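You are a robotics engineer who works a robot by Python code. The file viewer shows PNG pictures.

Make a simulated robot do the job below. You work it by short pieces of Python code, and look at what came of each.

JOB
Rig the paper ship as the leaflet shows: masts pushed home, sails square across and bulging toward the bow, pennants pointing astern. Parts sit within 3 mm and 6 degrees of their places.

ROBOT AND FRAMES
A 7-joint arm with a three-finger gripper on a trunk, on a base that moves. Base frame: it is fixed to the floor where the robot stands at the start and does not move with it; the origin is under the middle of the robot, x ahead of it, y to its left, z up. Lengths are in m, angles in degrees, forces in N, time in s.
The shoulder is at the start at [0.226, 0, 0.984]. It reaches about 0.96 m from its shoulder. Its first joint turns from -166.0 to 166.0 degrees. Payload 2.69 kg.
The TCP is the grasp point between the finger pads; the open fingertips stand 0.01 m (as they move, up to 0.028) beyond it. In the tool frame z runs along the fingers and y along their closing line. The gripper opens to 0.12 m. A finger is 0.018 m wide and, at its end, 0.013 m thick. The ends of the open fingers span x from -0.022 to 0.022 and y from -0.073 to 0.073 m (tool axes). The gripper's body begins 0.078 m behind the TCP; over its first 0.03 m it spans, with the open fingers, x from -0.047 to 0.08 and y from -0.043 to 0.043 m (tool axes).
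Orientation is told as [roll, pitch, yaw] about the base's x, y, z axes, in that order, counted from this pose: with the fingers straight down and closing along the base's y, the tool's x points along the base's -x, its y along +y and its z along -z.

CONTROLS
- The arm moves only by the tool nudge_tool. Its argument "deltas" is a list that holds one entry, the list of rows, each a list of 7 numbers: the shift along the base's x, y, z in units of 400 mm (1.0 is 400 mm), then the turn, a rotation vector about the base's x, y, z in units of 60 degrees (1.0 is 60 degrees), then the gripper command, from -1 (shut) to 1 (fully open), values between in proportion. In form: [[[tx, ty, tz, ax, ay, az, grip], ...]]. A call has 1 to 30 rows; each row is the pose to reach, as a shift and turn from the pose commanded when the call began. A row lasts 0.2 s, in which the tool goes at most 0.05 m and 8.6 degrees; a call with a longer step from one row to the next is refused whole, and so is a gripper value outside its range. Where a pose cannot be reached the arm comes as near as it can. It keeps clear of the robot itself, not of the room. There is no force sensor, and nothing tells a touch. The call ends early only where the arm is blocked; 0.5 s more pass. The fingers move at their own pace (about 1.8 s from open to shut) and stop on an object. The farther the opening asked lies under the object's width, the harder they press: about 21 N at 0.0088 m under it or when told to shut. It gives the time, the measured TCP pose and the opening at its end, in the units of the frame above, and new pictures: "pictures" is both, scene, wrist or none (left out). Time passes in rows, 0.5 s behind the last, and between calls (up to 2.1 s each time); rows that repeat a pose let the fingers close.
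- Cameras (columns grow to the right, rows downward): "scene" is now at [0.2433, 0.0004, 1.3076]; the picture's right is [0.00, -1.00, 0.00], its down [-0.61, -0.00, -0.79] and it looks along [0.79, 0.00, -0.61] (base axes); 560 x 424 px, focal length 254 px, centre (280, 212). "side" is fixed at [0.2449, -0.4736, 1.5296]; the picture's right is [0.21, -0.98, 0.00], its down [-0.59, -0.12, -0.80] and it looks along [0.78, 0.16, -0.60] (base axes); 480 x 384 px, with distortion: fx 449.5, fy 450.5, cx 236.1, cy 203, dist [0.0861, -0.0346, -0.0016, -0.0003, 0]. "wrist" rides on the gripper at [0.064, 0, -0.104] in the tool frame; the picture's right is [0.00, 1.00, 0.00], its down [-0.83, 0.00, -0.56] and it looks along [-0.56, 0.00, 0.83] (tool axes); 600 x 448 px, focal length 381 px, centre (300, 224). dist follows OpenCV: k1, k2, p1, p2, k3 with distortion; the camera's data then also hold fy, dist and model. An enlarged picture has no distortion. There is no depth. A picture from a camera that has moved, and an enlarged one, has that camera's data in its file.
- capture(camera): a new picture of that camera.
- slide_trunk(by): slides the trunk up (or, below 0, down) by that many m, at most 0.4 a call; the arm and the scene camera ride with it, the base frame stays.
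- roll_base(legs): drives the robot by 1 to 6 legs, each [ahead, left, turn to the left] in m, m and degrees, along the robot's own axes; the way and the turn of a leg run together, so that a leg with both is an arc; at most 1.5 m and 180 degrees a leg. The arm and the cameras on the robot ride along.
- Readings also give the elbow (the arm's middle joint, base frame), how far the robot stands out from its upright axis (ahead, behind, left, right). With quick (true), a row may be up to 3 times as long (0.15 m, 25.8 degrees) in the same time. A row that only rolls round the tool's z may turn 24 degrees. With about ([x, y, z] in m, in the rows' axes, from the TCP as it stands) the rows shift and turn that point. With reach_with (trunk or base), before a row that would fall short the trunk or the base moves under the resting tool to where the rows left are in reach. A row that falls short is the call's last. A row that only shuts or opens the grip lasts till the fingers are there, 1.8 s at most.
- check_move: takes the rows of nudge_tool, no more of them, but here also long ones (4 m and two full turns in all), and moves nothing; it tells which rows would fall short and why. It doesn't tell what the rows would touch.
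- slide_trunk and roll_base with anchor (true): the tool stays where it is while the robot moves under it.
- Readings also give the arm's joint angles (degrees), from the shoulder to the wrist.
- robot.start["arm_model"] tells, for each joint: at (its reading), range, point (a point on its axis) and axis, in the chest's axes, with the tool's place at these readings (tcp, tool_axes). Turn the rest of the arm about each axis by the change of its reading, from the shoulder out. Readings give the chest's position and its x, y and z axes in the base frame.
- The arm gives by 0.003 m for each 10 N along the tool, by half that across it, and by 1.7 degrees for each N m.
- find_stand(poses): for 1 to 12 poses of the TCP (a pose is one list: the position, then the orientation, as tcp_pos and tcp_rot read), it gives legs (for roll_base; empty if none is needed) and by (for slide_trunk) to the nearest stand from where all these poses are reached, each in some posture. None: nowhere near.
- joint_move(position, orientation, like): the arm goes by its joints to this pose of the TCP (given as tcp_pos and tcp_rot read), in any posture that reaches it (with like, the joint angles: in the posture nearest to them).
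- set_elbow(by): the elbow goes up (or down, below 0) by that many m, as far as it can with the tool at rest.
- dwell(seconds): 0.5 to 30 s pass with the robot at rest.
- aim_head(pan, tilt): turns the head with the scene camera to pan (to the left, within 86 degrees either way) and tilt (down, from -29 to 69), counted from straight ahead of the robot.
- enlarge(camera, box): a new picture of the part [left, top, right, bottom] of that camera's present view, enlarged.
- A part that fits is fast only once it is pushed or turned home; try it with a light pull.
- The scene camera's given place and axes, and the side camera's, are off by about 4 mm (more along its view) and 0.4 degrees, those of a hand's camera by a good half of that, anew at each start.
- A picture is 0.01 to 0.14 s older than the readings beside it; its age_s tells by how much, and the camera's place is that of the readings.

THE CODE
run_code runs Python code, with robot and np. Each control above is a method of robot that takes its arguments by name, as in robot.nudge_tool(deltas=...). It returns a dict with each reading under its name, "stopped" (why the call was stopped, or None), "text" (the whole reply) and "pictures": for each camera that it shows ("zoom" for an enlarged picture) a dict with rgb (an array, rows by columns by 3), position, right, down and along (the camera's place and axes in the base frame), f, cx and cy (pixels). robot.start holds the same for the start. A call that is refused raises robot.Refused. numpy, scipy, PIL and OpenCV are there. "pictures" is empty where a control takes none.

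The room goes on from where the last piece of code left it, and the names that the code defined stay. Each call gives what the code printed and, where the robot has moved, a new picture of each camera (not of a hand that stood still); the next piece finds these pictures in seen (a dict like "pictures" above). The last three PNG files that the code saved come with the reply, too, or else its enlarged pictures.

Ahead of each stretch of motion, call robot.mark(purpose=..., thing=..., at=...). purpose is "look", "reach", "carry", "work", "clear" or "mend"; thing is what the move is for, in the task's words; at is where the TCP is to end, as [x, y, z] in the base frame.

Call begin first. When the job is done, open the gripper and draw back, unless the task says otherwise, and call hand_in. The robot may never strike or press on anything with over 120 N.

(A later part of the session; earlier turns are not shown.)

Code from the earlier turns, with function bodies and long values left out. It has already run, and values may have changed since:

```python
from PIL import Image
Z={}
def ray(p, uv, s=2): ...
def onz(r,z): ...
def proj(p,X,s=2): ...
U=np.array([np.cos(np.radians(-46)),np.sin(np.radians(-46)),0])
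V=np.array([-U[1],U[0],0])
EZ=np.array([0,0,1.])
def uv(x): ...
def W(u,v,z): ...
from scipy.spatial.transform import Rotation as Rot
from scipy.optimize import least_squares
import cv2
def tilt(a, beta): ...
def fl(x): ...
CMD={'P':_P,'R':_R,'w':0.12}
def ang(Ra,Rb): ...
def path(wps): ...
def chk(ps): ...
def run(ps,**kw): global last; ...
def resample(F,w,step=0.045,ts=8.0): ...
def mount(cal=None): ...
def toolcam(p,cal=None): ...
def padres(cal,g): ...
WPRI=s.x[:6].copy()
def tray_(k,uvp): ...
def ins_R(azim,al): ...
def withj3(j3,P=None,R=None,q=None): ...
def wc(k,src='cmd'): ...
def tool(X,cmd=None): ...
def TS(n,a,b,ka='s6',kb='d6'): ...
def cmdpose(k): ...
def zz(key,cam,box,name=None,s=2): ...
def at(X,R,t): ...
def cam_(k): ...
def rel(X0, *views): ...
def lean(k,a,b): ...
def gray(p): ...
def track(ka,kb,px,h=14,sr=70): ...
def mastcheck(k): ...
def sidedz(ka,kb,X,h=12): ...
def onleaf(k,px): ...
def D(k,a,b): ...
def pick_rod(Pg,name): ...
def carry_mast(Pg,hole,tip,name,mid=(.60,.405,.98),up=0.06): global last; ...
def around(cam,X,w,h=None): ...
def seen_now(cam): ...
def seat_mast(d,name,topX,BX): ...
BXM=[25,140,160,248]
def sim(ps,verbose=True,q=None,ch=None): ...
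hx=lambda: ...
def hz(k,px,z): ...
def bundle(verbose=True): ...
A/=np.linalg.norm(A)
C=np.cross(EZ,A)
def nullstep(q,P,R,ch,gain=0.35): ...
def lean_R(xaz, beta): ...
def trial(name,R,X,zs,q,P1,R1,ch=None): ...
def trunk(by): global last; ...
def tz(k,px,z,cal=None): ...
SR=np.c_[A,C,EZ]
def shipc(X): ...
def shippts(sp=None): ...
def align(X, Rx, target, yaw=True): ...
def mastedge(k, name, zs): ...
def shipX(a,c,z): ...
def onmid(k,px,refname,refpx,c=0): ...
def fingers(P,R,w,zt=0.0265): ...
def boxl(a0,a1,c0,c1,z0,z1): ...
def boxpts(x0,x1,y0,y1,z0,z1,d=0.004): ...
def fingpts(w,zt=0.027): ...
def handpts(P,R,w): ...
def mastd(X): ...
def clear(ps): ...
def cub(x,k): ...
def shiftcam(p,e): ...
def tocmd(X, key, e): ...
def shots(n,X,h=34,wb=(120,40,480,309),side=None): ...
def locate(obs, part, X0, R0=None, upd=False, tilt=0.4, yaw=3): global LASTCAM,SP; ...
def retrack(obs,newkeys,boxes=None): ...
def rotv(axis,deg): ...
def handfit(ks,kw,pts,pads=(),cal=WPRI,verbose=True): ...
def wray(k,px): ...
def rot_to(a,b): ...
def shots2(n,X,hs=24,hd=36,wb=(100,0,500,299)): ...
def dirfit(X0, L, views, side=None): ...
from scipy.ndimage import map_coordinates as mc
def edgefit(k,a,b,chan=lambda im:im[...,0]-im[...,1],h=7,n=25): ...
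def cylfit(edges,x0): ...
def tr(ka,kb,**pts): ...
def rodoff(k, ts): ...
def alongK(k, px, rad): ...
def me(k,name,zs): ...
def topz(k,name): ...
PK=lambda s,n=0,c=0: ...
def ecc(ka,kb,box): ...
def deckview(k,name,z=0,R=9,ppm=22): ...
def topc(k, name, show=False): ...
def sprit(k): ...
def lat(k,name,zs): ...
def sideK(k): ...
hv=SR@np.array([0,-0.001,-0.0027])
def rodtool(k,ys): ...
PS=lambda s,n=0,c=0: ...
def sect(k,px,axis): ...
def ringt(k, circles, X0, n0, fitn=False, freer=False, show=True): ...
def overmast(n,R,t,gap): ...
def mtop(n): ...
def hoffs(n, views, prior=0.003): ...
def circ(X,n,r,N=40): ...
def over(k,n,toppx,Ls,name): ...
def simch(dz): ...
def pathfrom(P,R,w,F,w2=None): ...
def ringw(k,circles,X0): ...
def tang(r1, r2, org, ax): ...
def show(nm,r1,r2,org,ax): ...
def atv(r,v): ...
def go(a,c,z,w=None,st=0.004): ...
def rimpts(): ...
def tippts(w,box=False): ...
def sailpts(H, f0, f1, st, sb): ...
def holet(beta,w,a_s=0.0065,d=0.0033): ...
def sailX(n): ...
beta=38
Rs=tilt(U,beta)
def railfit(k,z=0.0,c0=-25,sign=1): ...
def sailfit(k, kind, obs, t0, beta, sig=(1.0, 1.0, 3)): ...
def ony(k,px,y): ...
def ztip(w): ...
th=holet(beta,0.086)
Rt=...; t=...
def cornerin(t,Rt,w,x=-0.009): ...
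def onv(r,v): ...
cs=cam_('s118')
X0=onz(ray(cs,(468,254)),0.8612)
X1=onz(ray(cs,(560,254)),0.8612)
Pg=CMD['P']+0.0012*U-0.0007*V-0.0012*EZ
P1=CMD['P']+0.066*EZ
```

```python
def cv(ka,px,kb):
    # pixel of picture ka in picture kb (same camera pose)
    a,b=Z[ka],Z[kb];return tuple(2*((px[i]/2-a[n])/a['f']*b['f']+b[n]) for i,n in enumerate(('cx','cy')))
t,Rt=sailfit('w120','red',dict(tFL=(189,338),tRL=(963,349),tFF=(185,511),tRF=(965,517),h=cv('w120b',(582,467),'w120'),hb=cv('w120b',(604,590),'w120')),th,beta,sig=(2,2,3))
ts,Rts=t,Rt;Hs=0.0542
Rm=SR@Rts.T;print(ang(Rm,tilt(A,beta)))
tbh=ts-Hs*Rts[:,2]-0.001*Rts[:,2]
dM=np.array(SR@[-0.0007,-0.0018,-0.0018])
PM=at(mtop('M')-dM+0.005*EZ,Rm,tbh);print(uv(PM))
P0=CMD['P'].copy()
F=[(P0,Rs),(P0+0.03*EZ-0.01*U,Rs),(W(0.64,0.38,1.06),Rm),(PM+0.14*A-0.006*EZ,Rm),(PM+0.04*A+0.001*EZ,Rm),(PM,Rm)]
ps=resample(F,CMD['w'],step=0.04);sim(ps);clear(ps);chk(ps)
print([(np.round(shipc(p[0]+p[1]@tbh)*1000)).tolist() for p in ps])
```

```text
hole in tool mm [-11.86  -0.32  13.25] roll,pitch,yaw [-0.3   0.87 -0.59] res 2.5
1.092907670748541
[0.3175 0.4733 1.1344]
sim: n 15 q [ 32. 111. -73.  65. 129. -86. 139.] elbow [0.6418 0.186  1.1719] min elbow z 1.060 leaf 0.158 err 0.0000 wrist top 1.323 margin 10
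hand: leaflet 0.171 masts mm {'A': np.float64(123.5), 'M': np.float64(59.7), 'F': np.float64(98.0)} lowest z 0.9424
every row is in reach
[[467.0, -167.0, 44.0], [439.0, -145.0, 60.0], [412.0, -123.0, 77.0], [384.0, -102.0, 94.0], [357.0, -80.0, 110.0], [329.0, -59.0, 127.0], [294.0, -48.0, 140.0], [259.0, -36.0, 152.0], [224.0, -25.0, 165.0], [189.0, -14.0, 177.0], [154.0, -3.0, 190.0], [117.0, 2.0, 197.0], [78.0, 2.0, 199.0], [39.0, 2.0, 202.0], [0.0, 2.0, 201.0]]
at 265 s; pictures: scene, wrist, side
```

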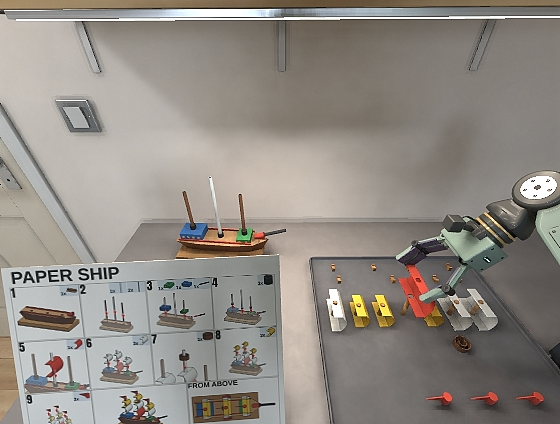

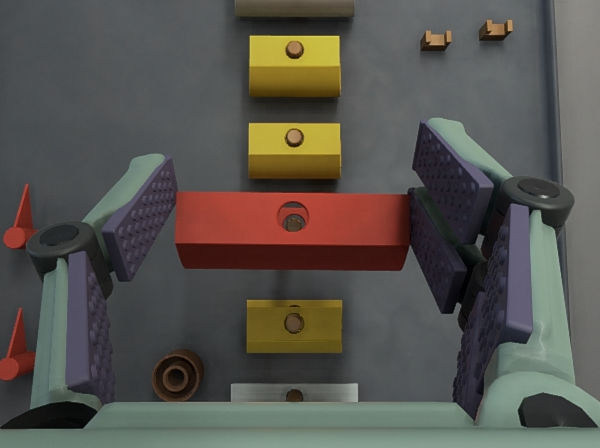

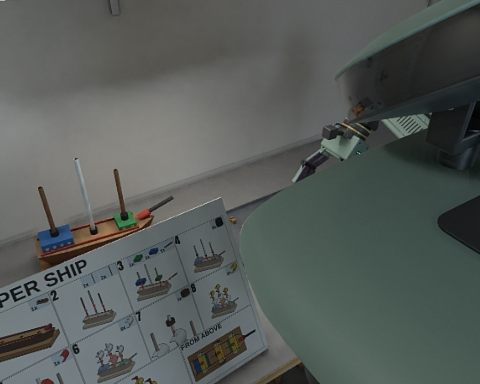

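```python
robot.mark(purpose='carry',thing='red sail',at=fl(PM))
run(ps)
shots2(121,mtop('M')+0.028*EZ,hs=28,hd=36,wb=(254,186,334,246))
zz('w121f','wrist',[0,0,600,448])
```

```text
t 268.5 tcp [0.3163 0.4734 1.1361] dev mm(u,v,z) [-1.1  0.1  1.7] rot dev 0.34 w 0.086 q [30.8, 109.5, -70.6, 65.2, 125.5, -87.2, 140.5] elbow [0.6399 0.1936 1.1656] chest z 1.0336 stopped None
at 268 s; pictures: scene, wrist, side, s121.png, w121.png, d121.png
```

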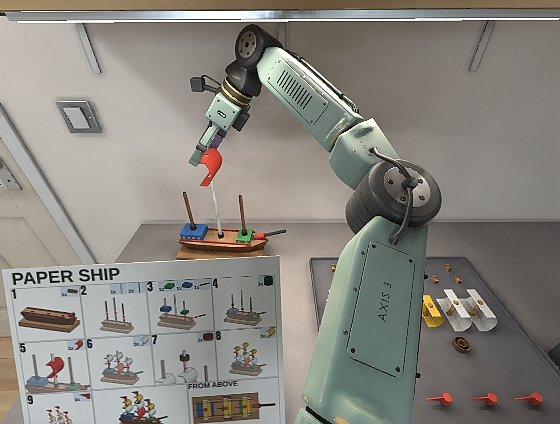

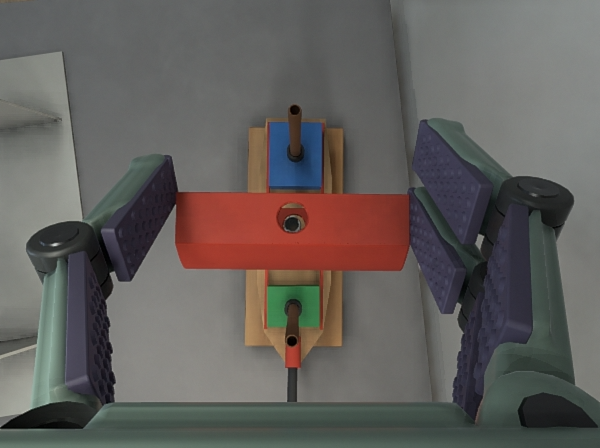

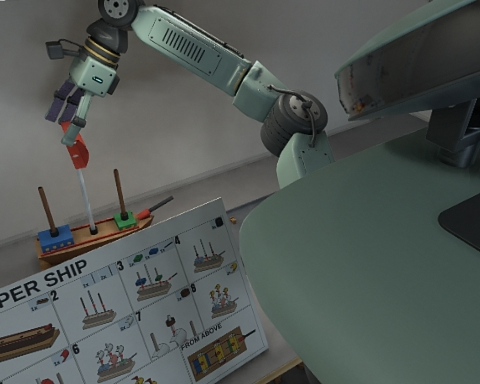

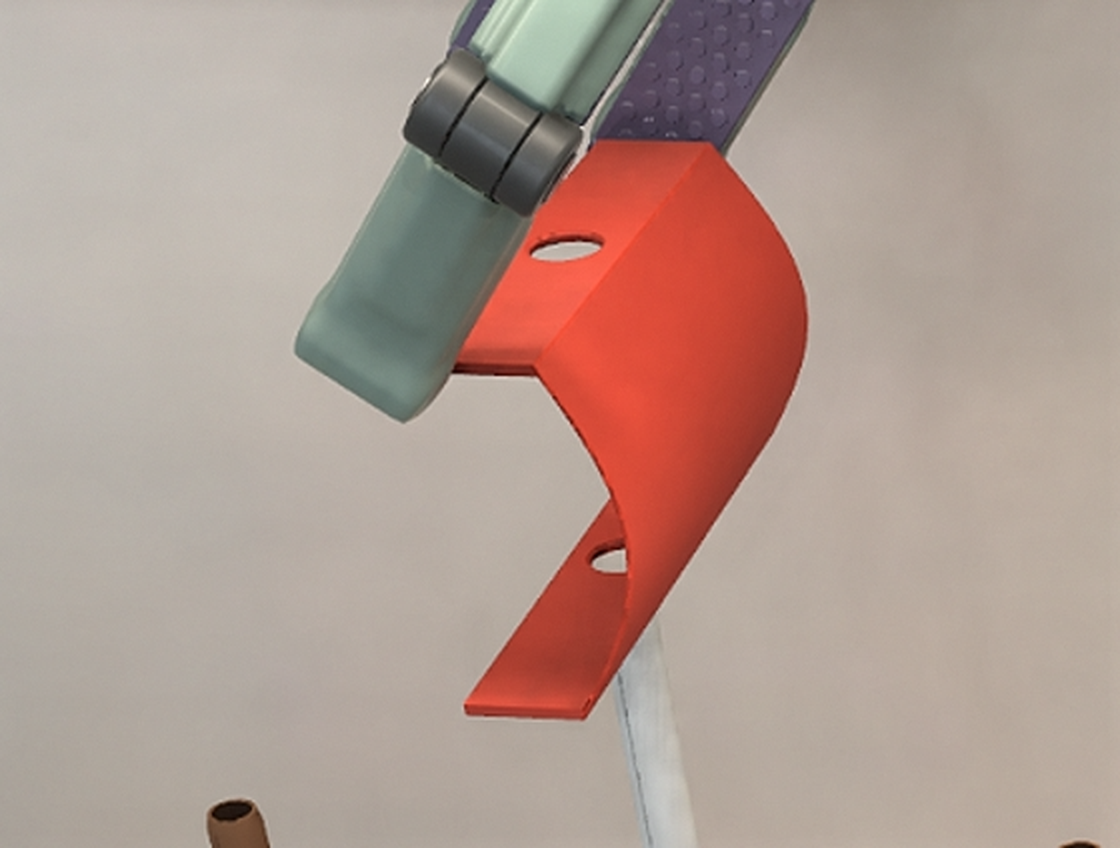

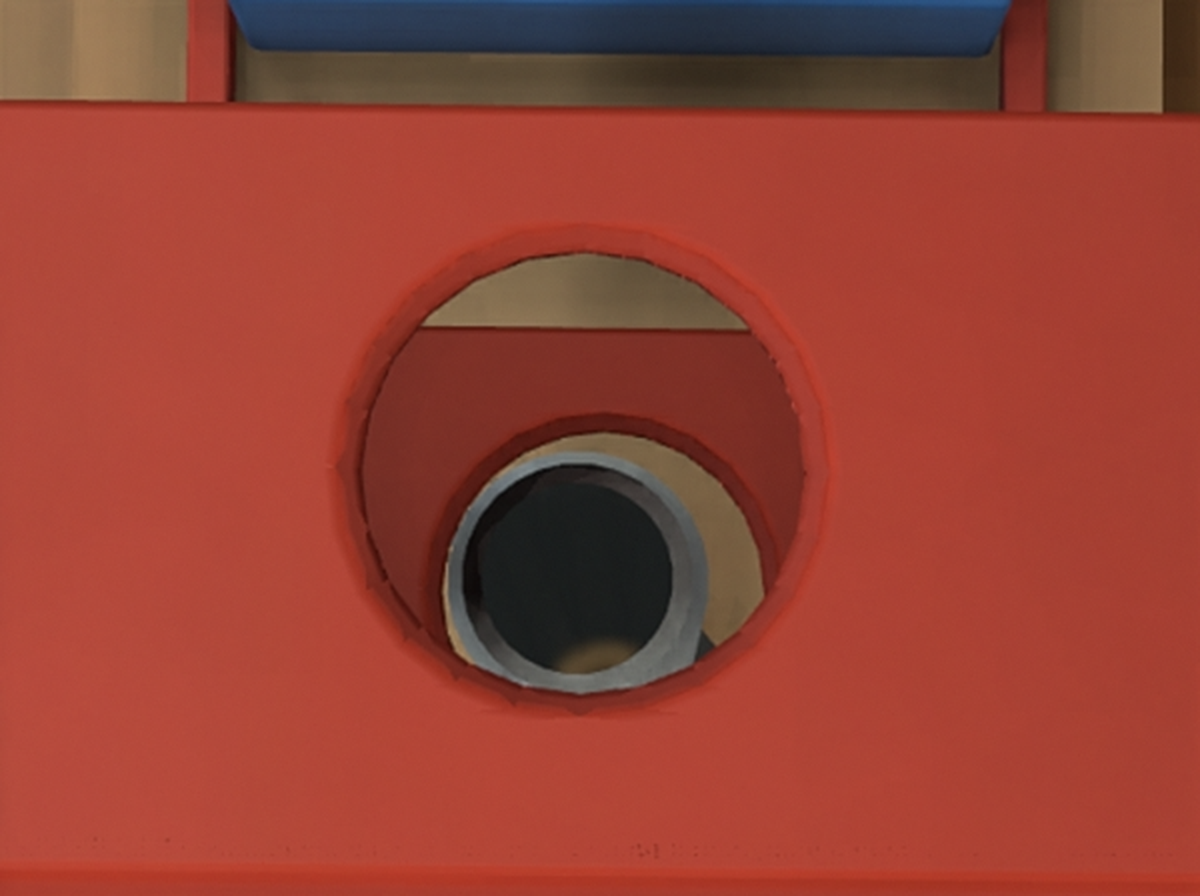

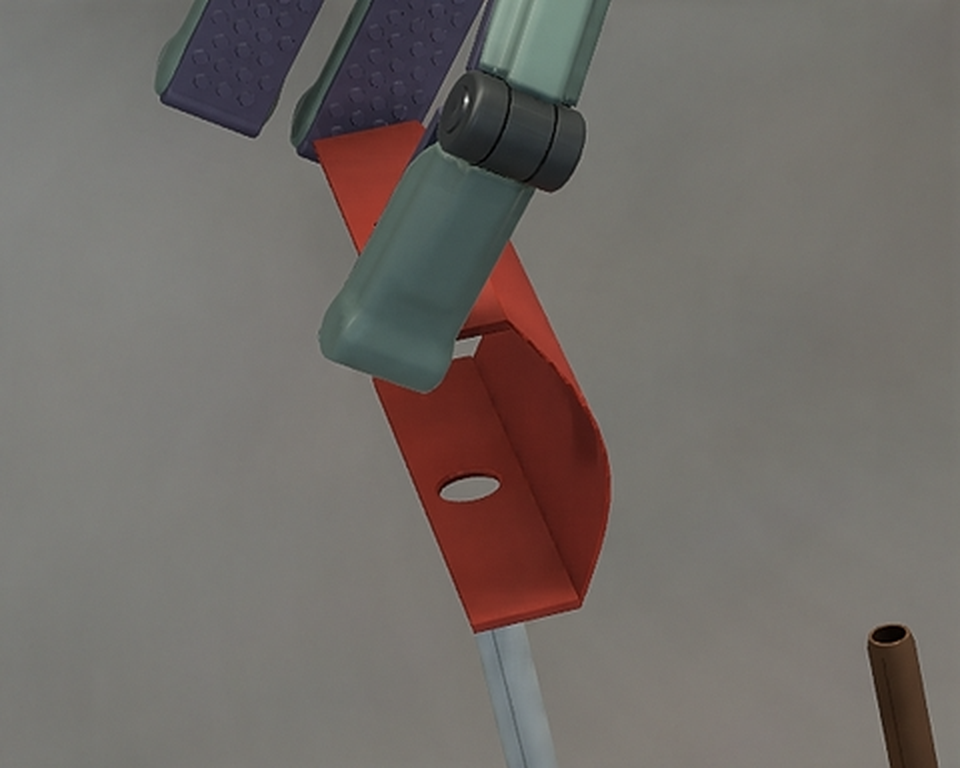

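```python
zz('w121a','wrist',[230,96,362,195],'a.png')
zz('w121c','wrist',[230,264,362,363],'b.png')
```

```text
at 268 s; pictures: a.png, b.png
```

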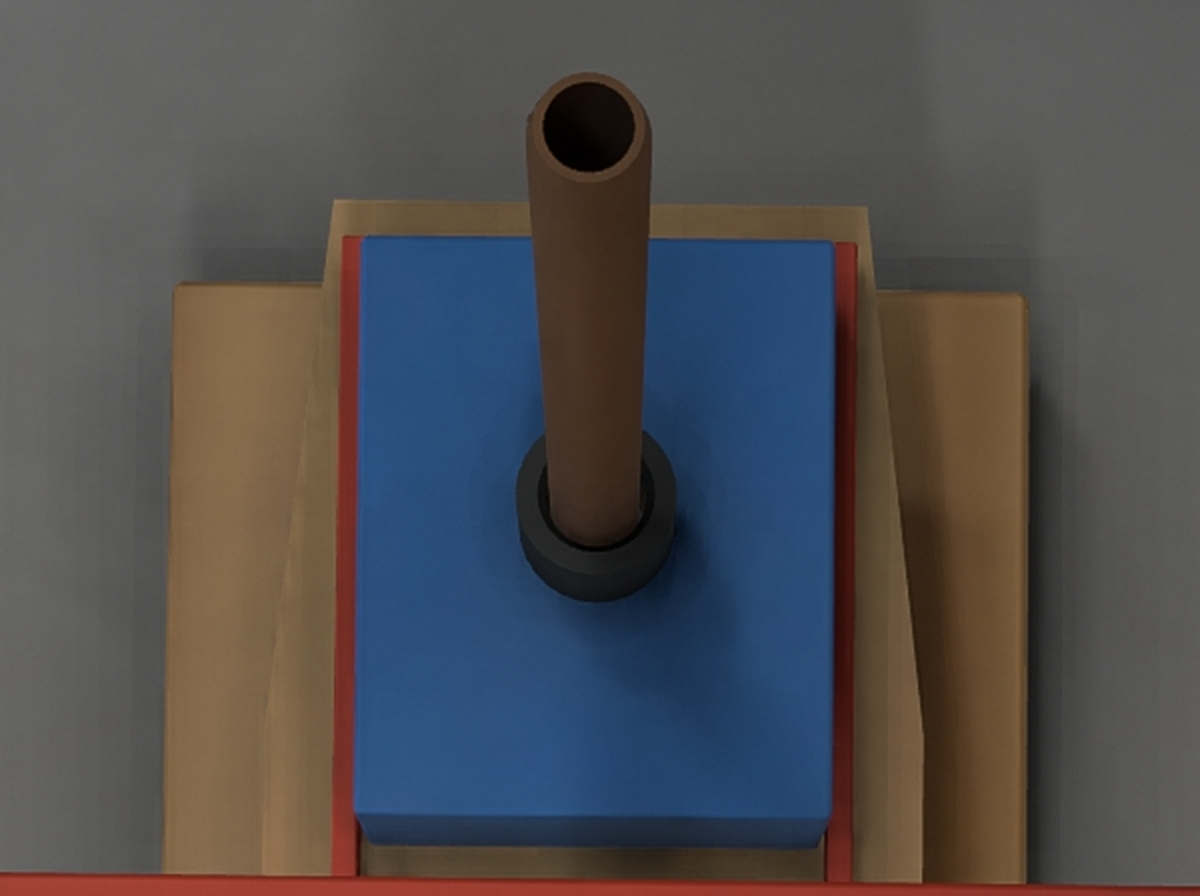

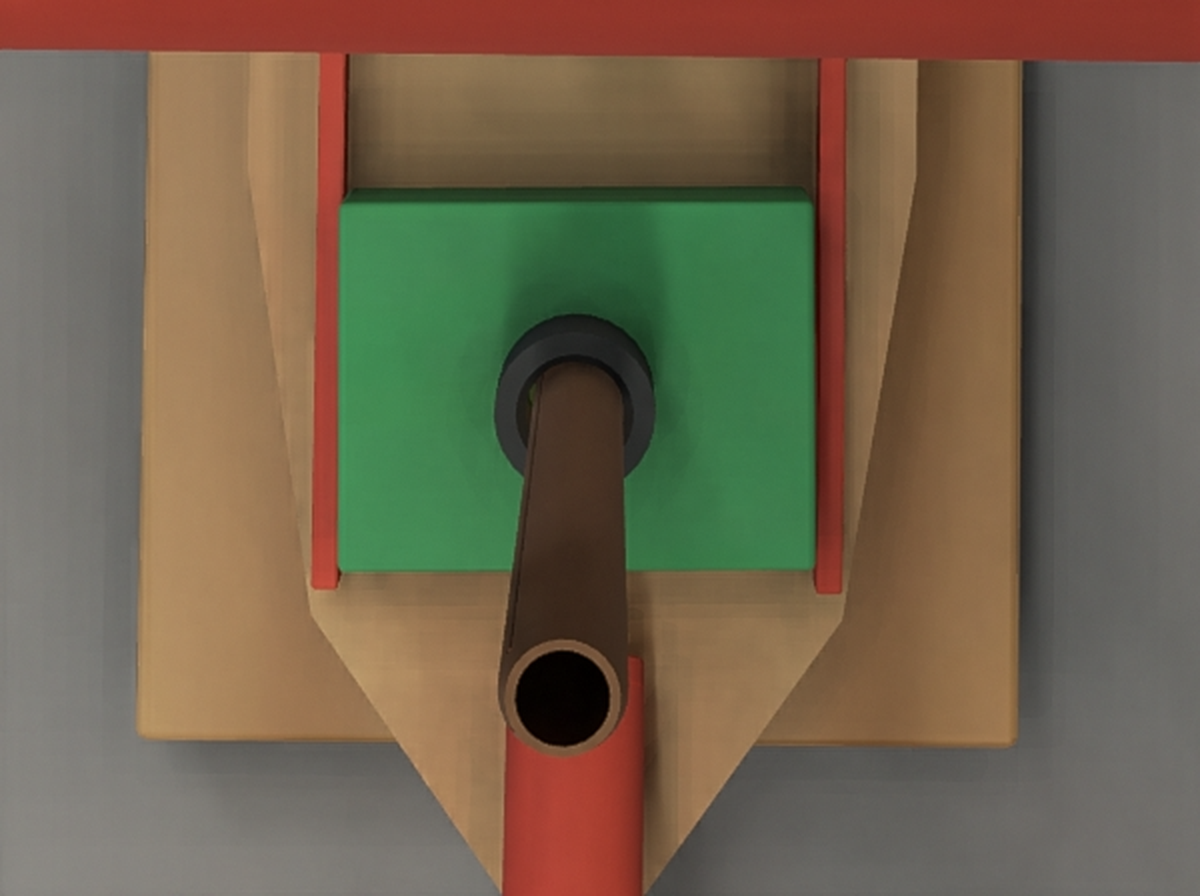

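```python
def edge(k,x,y,h=7,ch=None,ry=2):
    im=Z[k]['rgb'].astype('f4');xs=np.arange(x-h,x+h,0.1)
    prof=np.mean([[mc(im[...,c_],[np.full(len(xs),(y+2*o)/2-.5),xs/2-.5],order=3) for c_ in range(3)] for o in range(-ry,ry+1)],0)
    g=np.linalg.norm(np.gradient(prof,axis=1),axis=0);w_=np.maximum(g-0.4*g.max(),0);return float(w_@xs/w_.sum())
def mids(k,l0,l1,r0,r1,ys):
    o=[]
    for y in ys:
        xl=l0[0]+(l1[0]-l0[0])*(y-l0[1])/(l1[1]-l0[1]);xr=r0[0]+(r1[0]-r0[0])*(y-r0[1])/(r1[1]-r0[1])
        a,b=edge(k,xl,y),edge(k,xr,y);o.append(((a+b)/2,y,b-a))
    return np.array(o)
LN={'rail':[('w121a',mids('w121a',(343,240),(332,870),(857,245),(851,878),range(260,870,50))),('w121c',mids('w121c',(319,60),(312,585),(846,62),(842,590),range(75,560,40)))],
'A':[('w121a',mids('w121a',(527,150),(545,420),(652,150),(643,420),range(250,425,20)))],
'F':[('w121c',mids('w121c',(524,490),(503,650),(624,490),(628,640),range(490,565,12))),('w121c',mids('w121c',(524,490),(503,650),(624,490),(628,640),range(585,650,12)))]}
def ccen(k,x,y,r,N=48):
    im=Z[k]['rgb'].astype('f4').mean(2);P_=[]
    for t_ in np.linspace(0,2*np.pi,N,endpoint=False):
        s=np.arange(r-7,r+7,0.1);v=np.gradient(mc(im,[(y+s*np.sin(t_))/2-.5,(x+s*np.cos(t_))/2-.5],order=3));w_=np.maximum(v-0.4*v.max(),0)
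        if w_.sum()>0:rr=w_@s/w_.sum();P_.append((x+rr*np.cos(t_),y+rr*np.sin(t_)))
    e=cv2.fitEllipse(np.array(P_,'f4'));return np.array(e[0]),e[1]
TOP={'A':('w121a',ccen('w121a',589,126,46)[0]),'F':('w121c',ccen('w121c',562,698,47)[0]),'M':('w121',np.array([567,569.]))}
print(TOP)
def fitplane(LN,TOP,k0):
    P,R=Z[k0]['cmd']
    def parts(x):
        R_=Rot.from_rotvec(SR@x[3:6]).as_matrix()@R;return P+SR@x[:3],R_
    def f(x):
        P_,R_=parts(x);r=[(x[:3]-SR.T@hv)/0.004,np.degrees(x[3:6])/1.0];co=dict(zip('AMF',x[6:9]))
        pr=lambda k,X:proj(toolcam(Z[k],WPRI),R_.T@(X-P_))
        for n,L in LN.items():
            X1,X2=(shipX(-100,0,5.5),shipX(100,0,5.5)) if n=='rail' else (shippts()['h'+n]+co[n]*C,shippts()['t'+n]+co[n]*C)
            for k,m in L:
                a,b=pr(k,X1),pr(k,X2);r.append((m[:,0]-(a[0]+(b[0]-a[0])*(m[:,1]-a[1])/(b[1]-a[1])))/0.6)
        for n,(k,px) in TOP.items():r.append((pr(k,shippts()['t'+n]+co[n]*C)-px)/[0.6,4])
        return np.concatenate(r)
    s=least_squares(f,np.zeros(9),x_scale=0.001,loss='soft_l1');cov=np.linalg.inv(s.jac.T@s.jac)
    print('hand',np.round(s.x[:3]*1000,2),np.round(np.degrees(s.x[3:6]),2),'mast c',np.round(s.x[6:]*1000,2),'sd',np.round(np.sqrt(np.diag(cov))[6:]*1000,2),'rot sd',np.round(np.degrees(np.sqrt(np.diag(cov))[3:6]),2));print(np.round(s.fun[6:],1))
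    return parts(s.x)
Ph,Rh=fitplane(LN,TOP,'w121')
```

```text
{'A': ('w121a', array([588.9092, 127.2278])), 'F': ('w121c', array([562.7159, 698.4103])), 'M': ('w121', array([567., 569.]))}
hand [ 0.65 -0.73 -1.71] [ 0.1  -0.25  0.06] mast c [ 0.03 -0.35 -0.01] sd [0.06 0.1  0.06] rot sd [0.03 0.19 0.01]
[ 1.4 -0.8  1.9 -0.2  0.1 -0.7  0.   1.7 -0.4  0.1 -0.6 -0.6 -0.  -0.9 -1.6 -0.3  0.1 -0.5  0.4  0.5  0.1  1.1  1.6 -0.2 -0.1 -0.1 -0.4 -0.1  0.2
 -0.1  0.  -0.   0.1  0.1 -0.1  0.6 -0.2 -0.2  0.1  0.2 -0.2  0.1 -0.7 -0.8  0.5  0.4 -0.1 -0.1 -0.2  0.  -0.1  0.   0.  -0. ]
at 268 s; pictures: none, as the robot has not moved
```

```python
for k,box in (('w99',(540,180,690,310)),('w100',(490,0,720,170))):
    im=Image.fromarray(Z[k]['rgb'].astype('uint8')).resize((1200,896),Image.BICUBIC).crop(box);im=im.resize((im.width*6,im.height*6),Image.BICUBIC);im.save('a.png' if k=='w99' else 'b.png')
for y in (236,244,252,260):
    print(y,np.round([edge('w99',559,y,4,ry=1),edge('w99',574-(y-236)*0.21,y,4,ry=1),edge('w99',657+(y-236)*0.15,y,4,ry=1),edge('w99',670,y,4,ry=1)],1))
print(ccen('w121',567,569,105))
```

```text
236 [561.3 573.6 656.7 669.1]
244 [559.9 571.4 658.  670.3]
252 [558.3 568.1 660.  671.7]
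260 [559.9 567.4 661.1 670.3]
(array([568.312 , 570.2349]), (210.06198120117188, 211.8137969970703))
at 268 s; pictures: a.png, b.png
```

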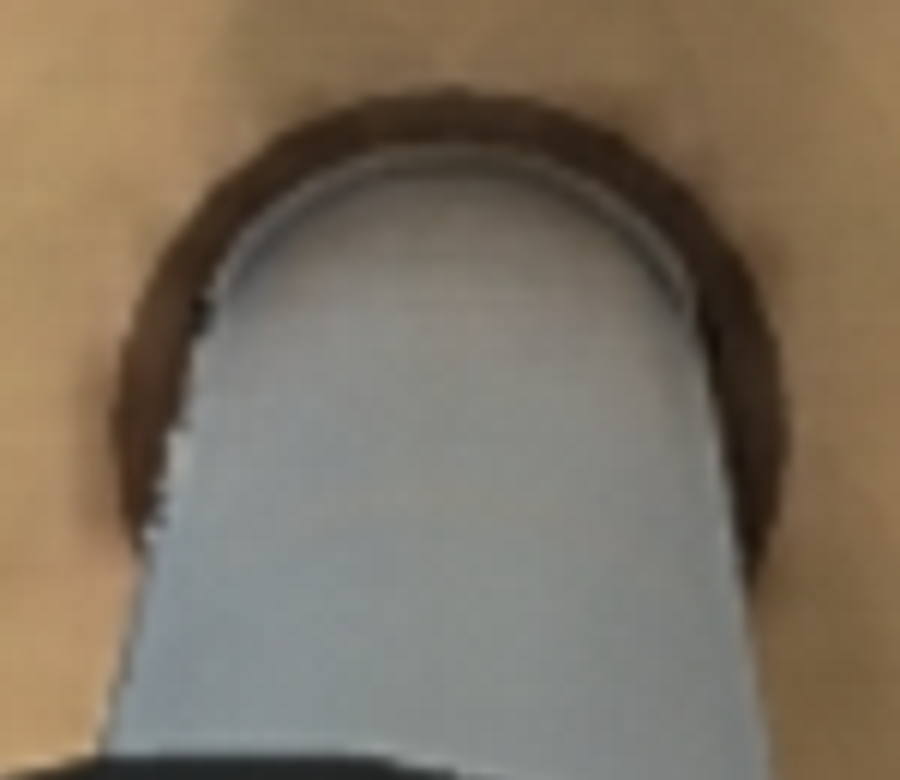

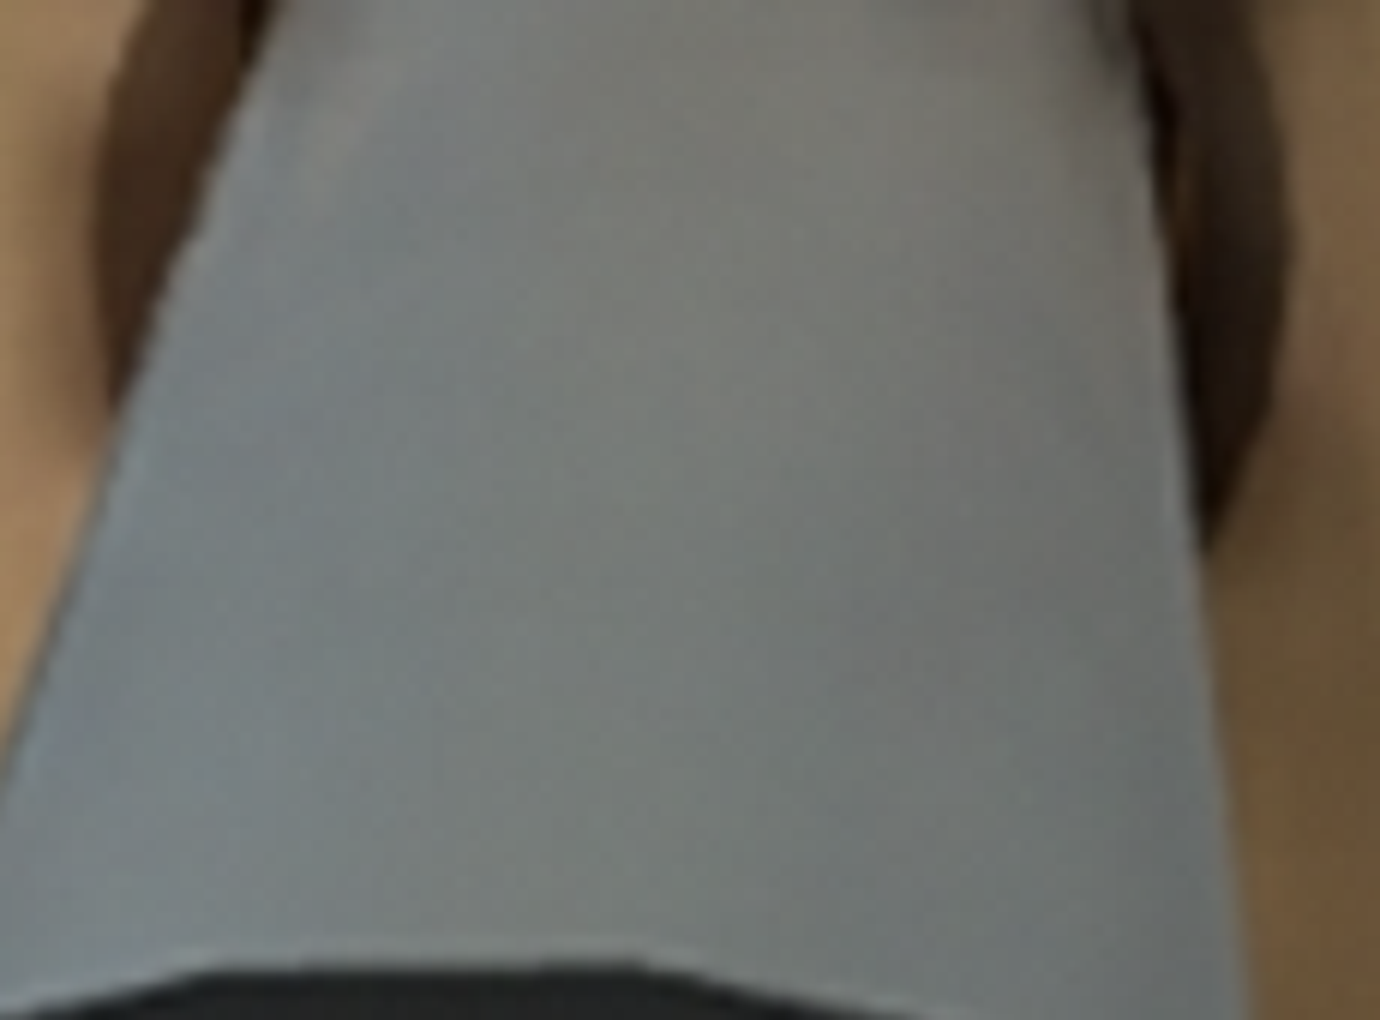

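```python
zz('w121n','wrist',[254,186,334,246],'a.png')
c0=ccen('w121n',567,569,105);print(c0)
TOP['M']=('w121n',c0[0])
Ph,Rh=fitplane(LN,TOP,'w121')
for k in ('w121','w121n'):print(k,mids(k,(188,10),(187,90),(1047,10),(1046,90),[20,50,80]))
print([cv('w121n',(617,50),'w121a')])
```

```text
(array([568.3174, 570.2238]), (210.09005737304688, 211.8185577392578))
hand [ 0.57 -0.73 -1.7 ] [ 0.1  -0.28  0.06] mast c [ 0.03 -0.3  -0.01] sd [0.06 0.1  0.06] rot sd [0.03 0.19 0.01]
[ 1.4 -0.8  1.9 -0.2  0.1 -0.7  0.   1.7 -0.4  0.1 -0.6 -0.6 -0.  -0.9 -1.6 -0.3  0.1 -0.5  0.4  0.5  0.1  1.1  1.6 -0.2 -0.1 -0.1 -0.4 -0.1  0.2
 -0.1  0.  -0.1  0.1  0.1 -0.1  0.6 -0.1 -0.2  0.1  0.2 -0.2  0.1 -0.7 -0.8  0.5  0.4 -0.1 -0.1 -0.2  0.  -0.1  0.   0.  -0. ]
w121 [[618.0313  20.     858.8596]
 [616.5549  50.     858.7456]
 [615.9109  80.     858.3005]]
w121n [[617.8539  20.     859.1451]
 [616.6127  50.     858.6884]
 [615.8797  80.     858.3963]]
[(592.1986858749121, 844.8148770203795)]
at 268 s; pictures: a.png
```

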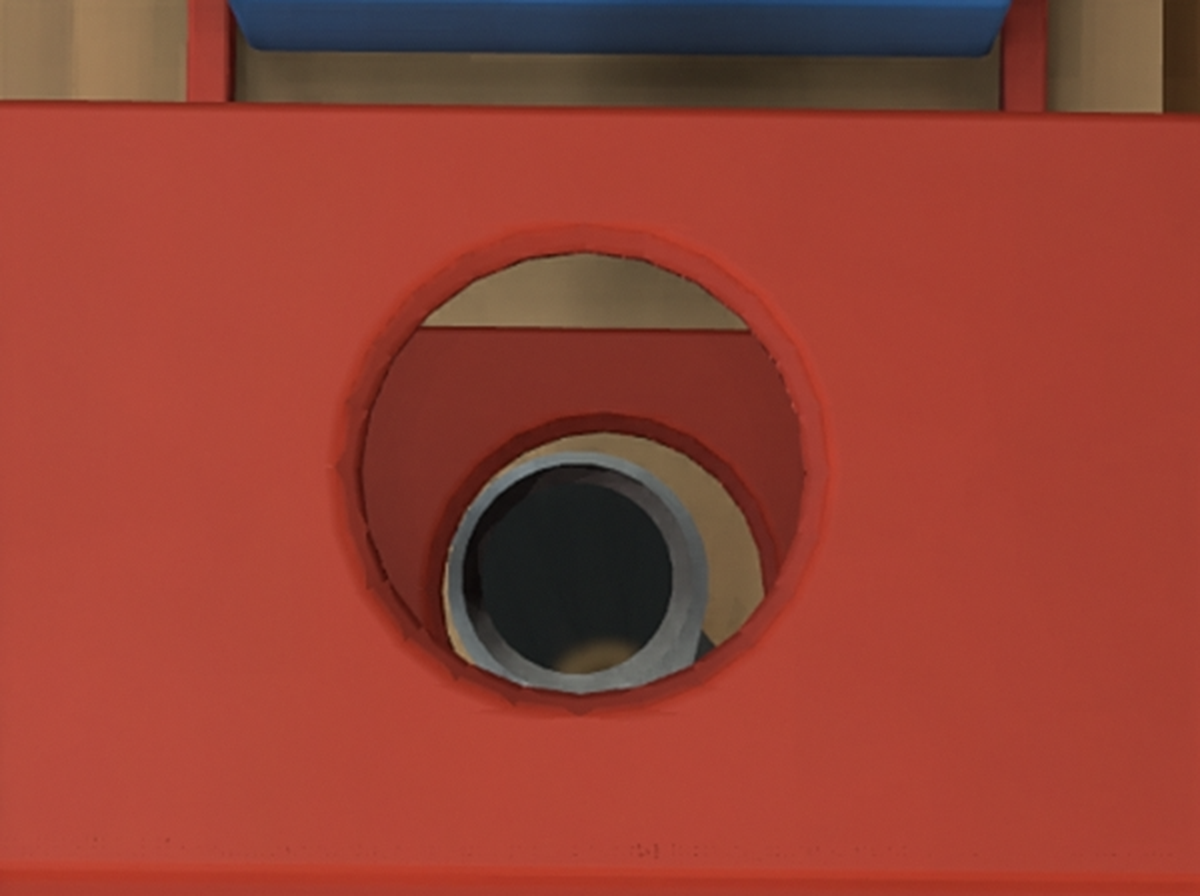

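```python
go(-1.1,-1.4,-5,st=0.0025)
zz('w122','wrist',[254,186,334,246],'w122.png')
zz('d122','side',[40,110,130,182],'d122.png')
```

```text
t 269.5 tcp [0.3141 0.4722 1.1287] dev mm(u,v,z) [-2.1  0.3 -0.7] rot dev 0.39 w 0.086 q [31.4, 109.0, -70.5, 66.8, 125.3, -86.4, 141.0] elbow [0.6428 0.1889 1.162 ] chest z 1.0336 stopped None
at 270 s; pictures: scene, wrist, side, w122.png, d122.png
```

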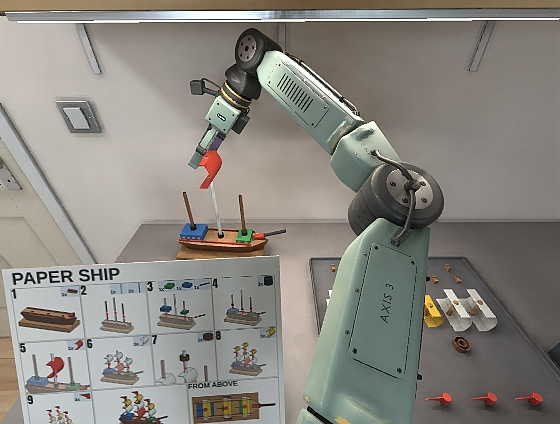

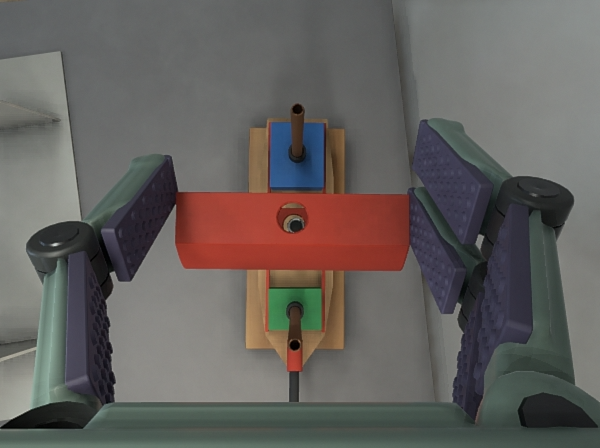

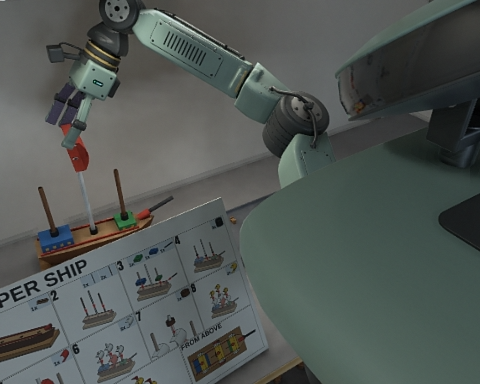

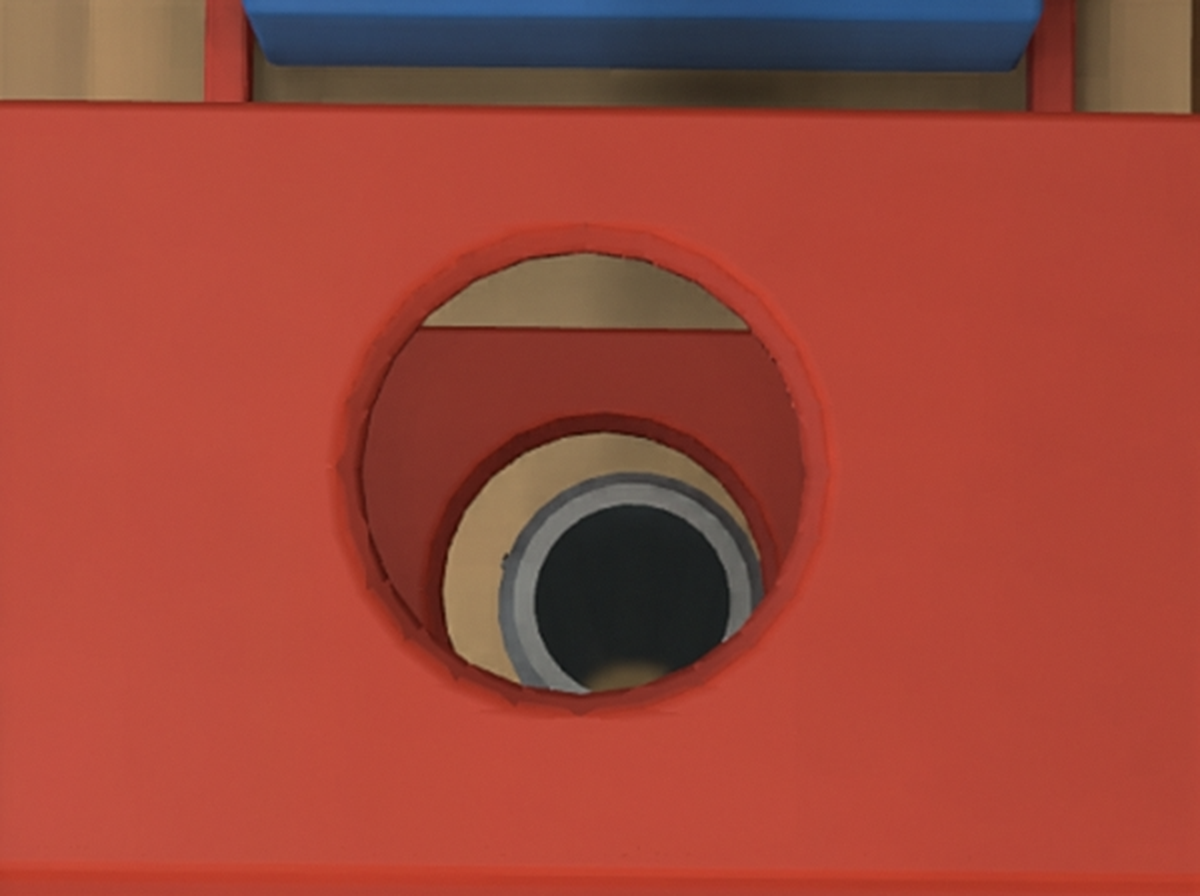

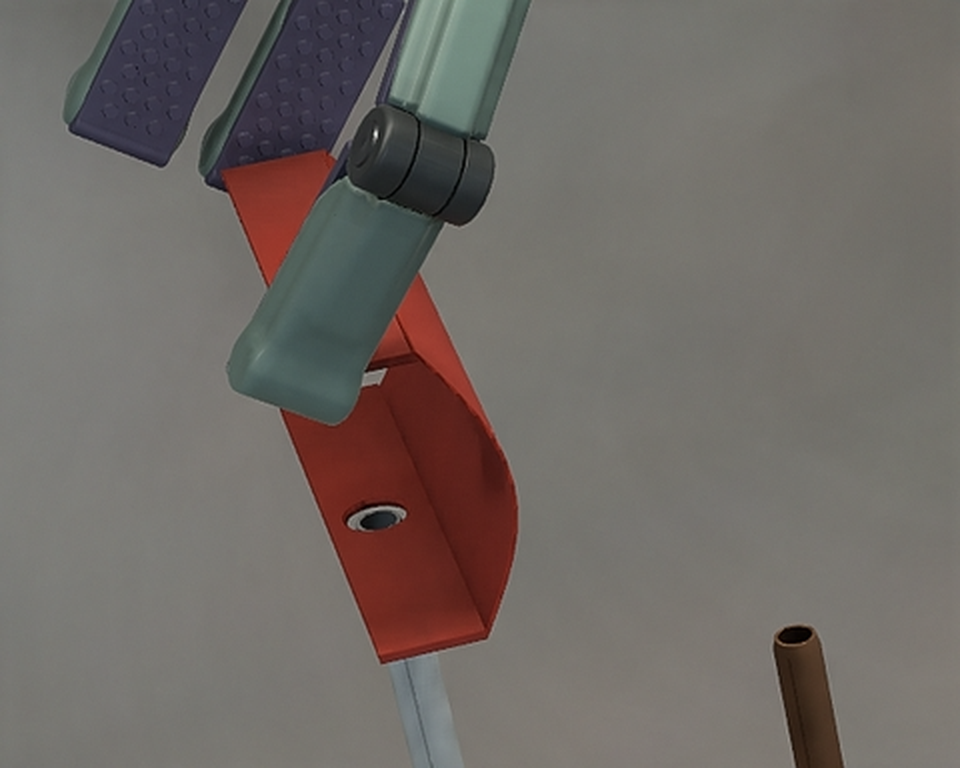

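```python
P0=CMD['P'].copy()
run(path([(P0+(0.2*A+0.7*C-2*EZ)/1000,None,None),(P0+(0.2*A+0.7*C-26*EZ)/1000,None,None,0.004)]))
zz('w123','wrist',[254,186,334,246],'w123.png')
zz('d123','side',[40,120,130,192],'d123.png');zz('d123b','side',list(BXM));print(me('d123b','M',[0.045,0.09,0.12]))
```

```text
t 271.3 tcp [0.3157 0.4729 1.1036] dev mm(u,v,z) [-0.8  0.2  0.2] rot dev 0.31 w 0.086 q [33.0, 107.2, -72.1, 70.3, 124.9, -83.6, 140.8] elbow [0.6545 0.1905 1.1491] chest z 1.034 stopped None
 -0.36    -      -
at 271 s; pictures: scene, wrist, side, w123.png, d123.png
```

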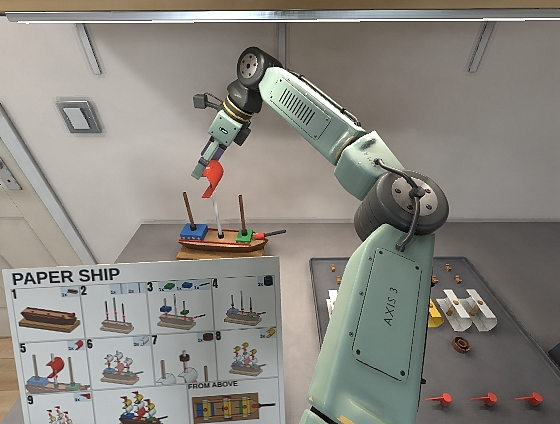

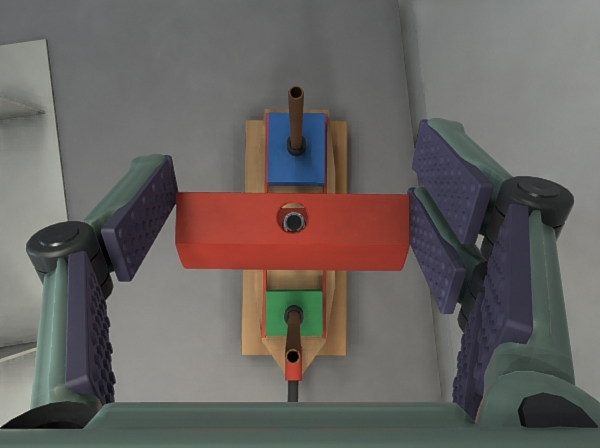

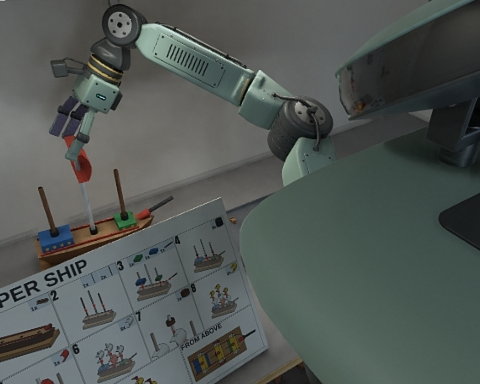

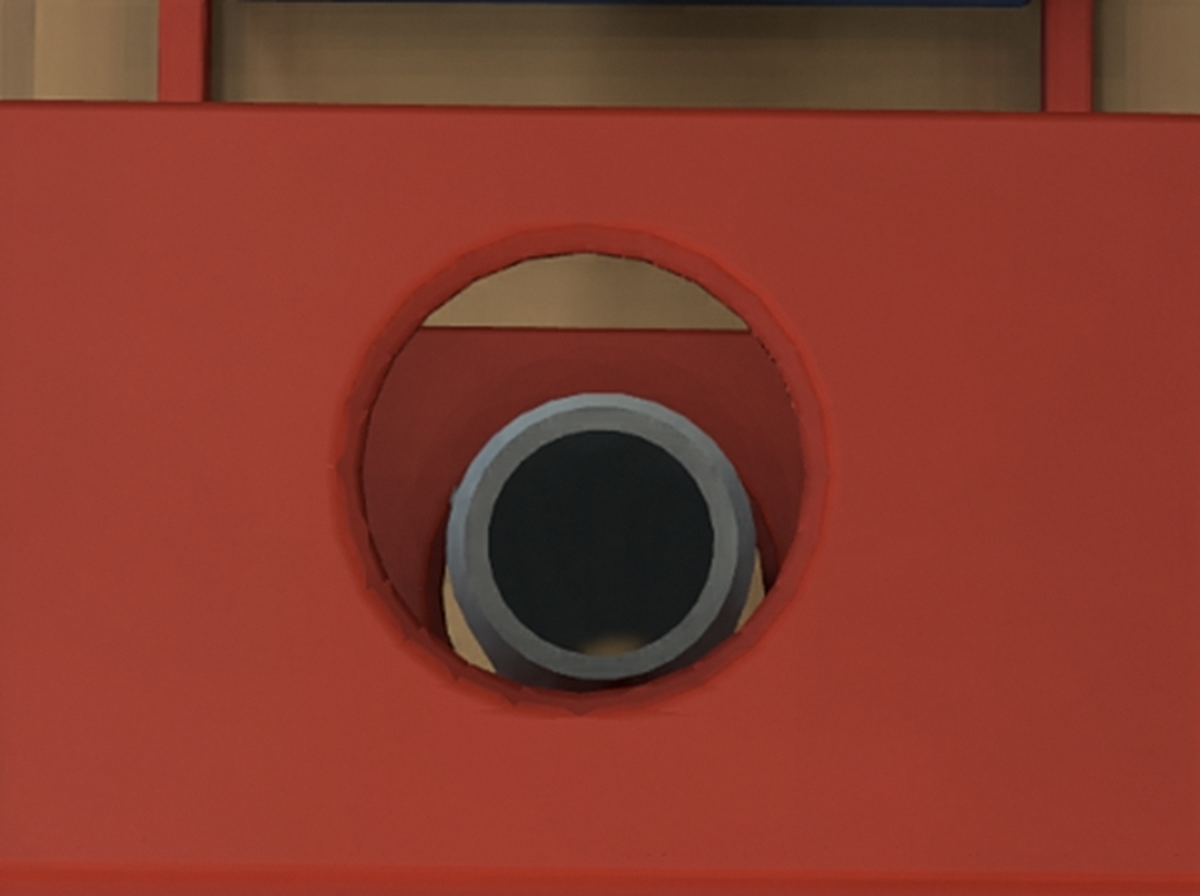

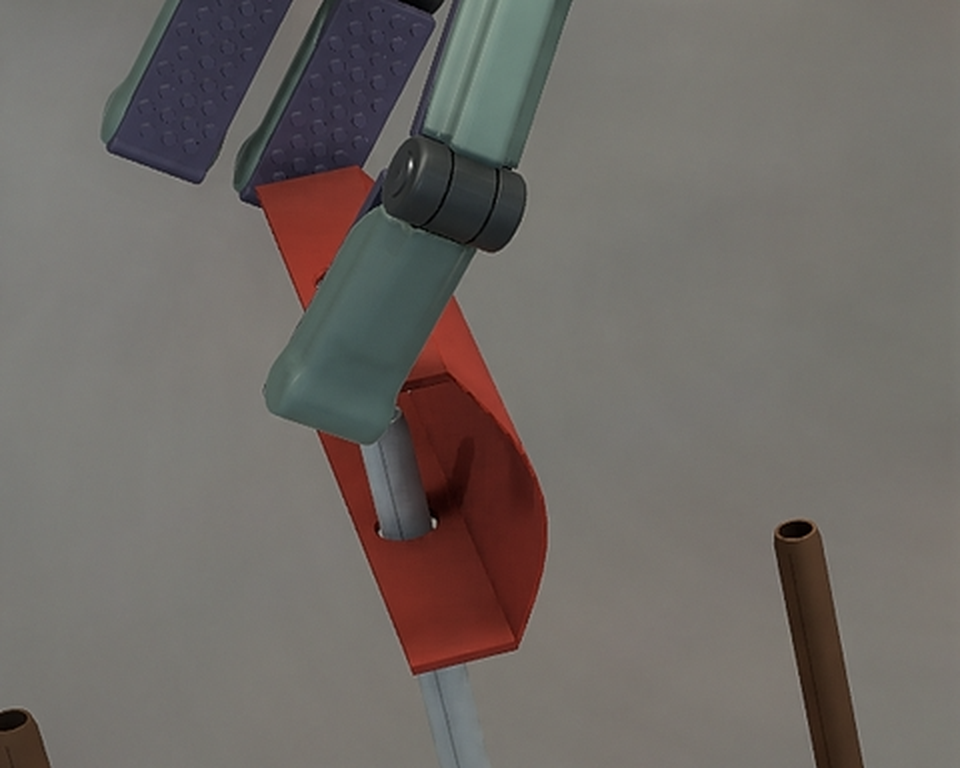

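```python
go(0,0.1,-36,st=0.006)
zz('w124','wrist',[254,186,334,246],'w124.png')
h=shipc(CMD['P']+dM+CMD['R']@ts)[2]*1000;print('h',h)
for hh in (115,105,100,95):
    print(hh,end=' ');clear([(CMD['P']+dM+(hh-h)/1000*EZ,CMD['R'],0.096)])
sim(path([(CMD['P']+(100-h)/1000*EZ,None,None,0.02)]))
```

```text
t 273.3 tcp [0.3152 0.473  1.0679] dev mm(u,v,z) [-1.3  0.2  0.5] rot dev 0.26 w 0.086 q [34.4, 103.8, -73.1, 74.4, 122.6, -80.7, 141.1] elbow [0.6624 0.1913 1.1277] chest z 1.034 stopped None
h 187.4132758489515
115 hand: leaflet 0.220 masts mm {'A': np.float64(57.5), 'M': np.float64(25.1), 'F': np.float64(28.7)} lowest z 0.9587
105 hand: leaflet 0.222 masts mm {'A': np.float64(57.5), 'M': np.float64(20.3), 'F': np.float64(19.9)} lowest z 0.9487
100 hand: leaflet 0.224 masts mm {'A': np.float64(57.5), 'M': np.float64(19.5), 'F': np.float64(15.9)} lowest z 0.9437
95 hand: leaflet 0.225 masts mm {'A': np.float64(57.5), 'M': np.float64(19.5), 'F': np.float64(11.9)} lowest z 0.9387
sim: n 5 q [ 37.  97. -78.  82. 118. -74. 140.] elbow [0.6851 0.1904 1.0837] min elbow z 1.084 leaf 0.153 err 0.0000 wrist top 1.238 margin 22
at 273 s; pictures: scene, wrist, side, w124.png
```

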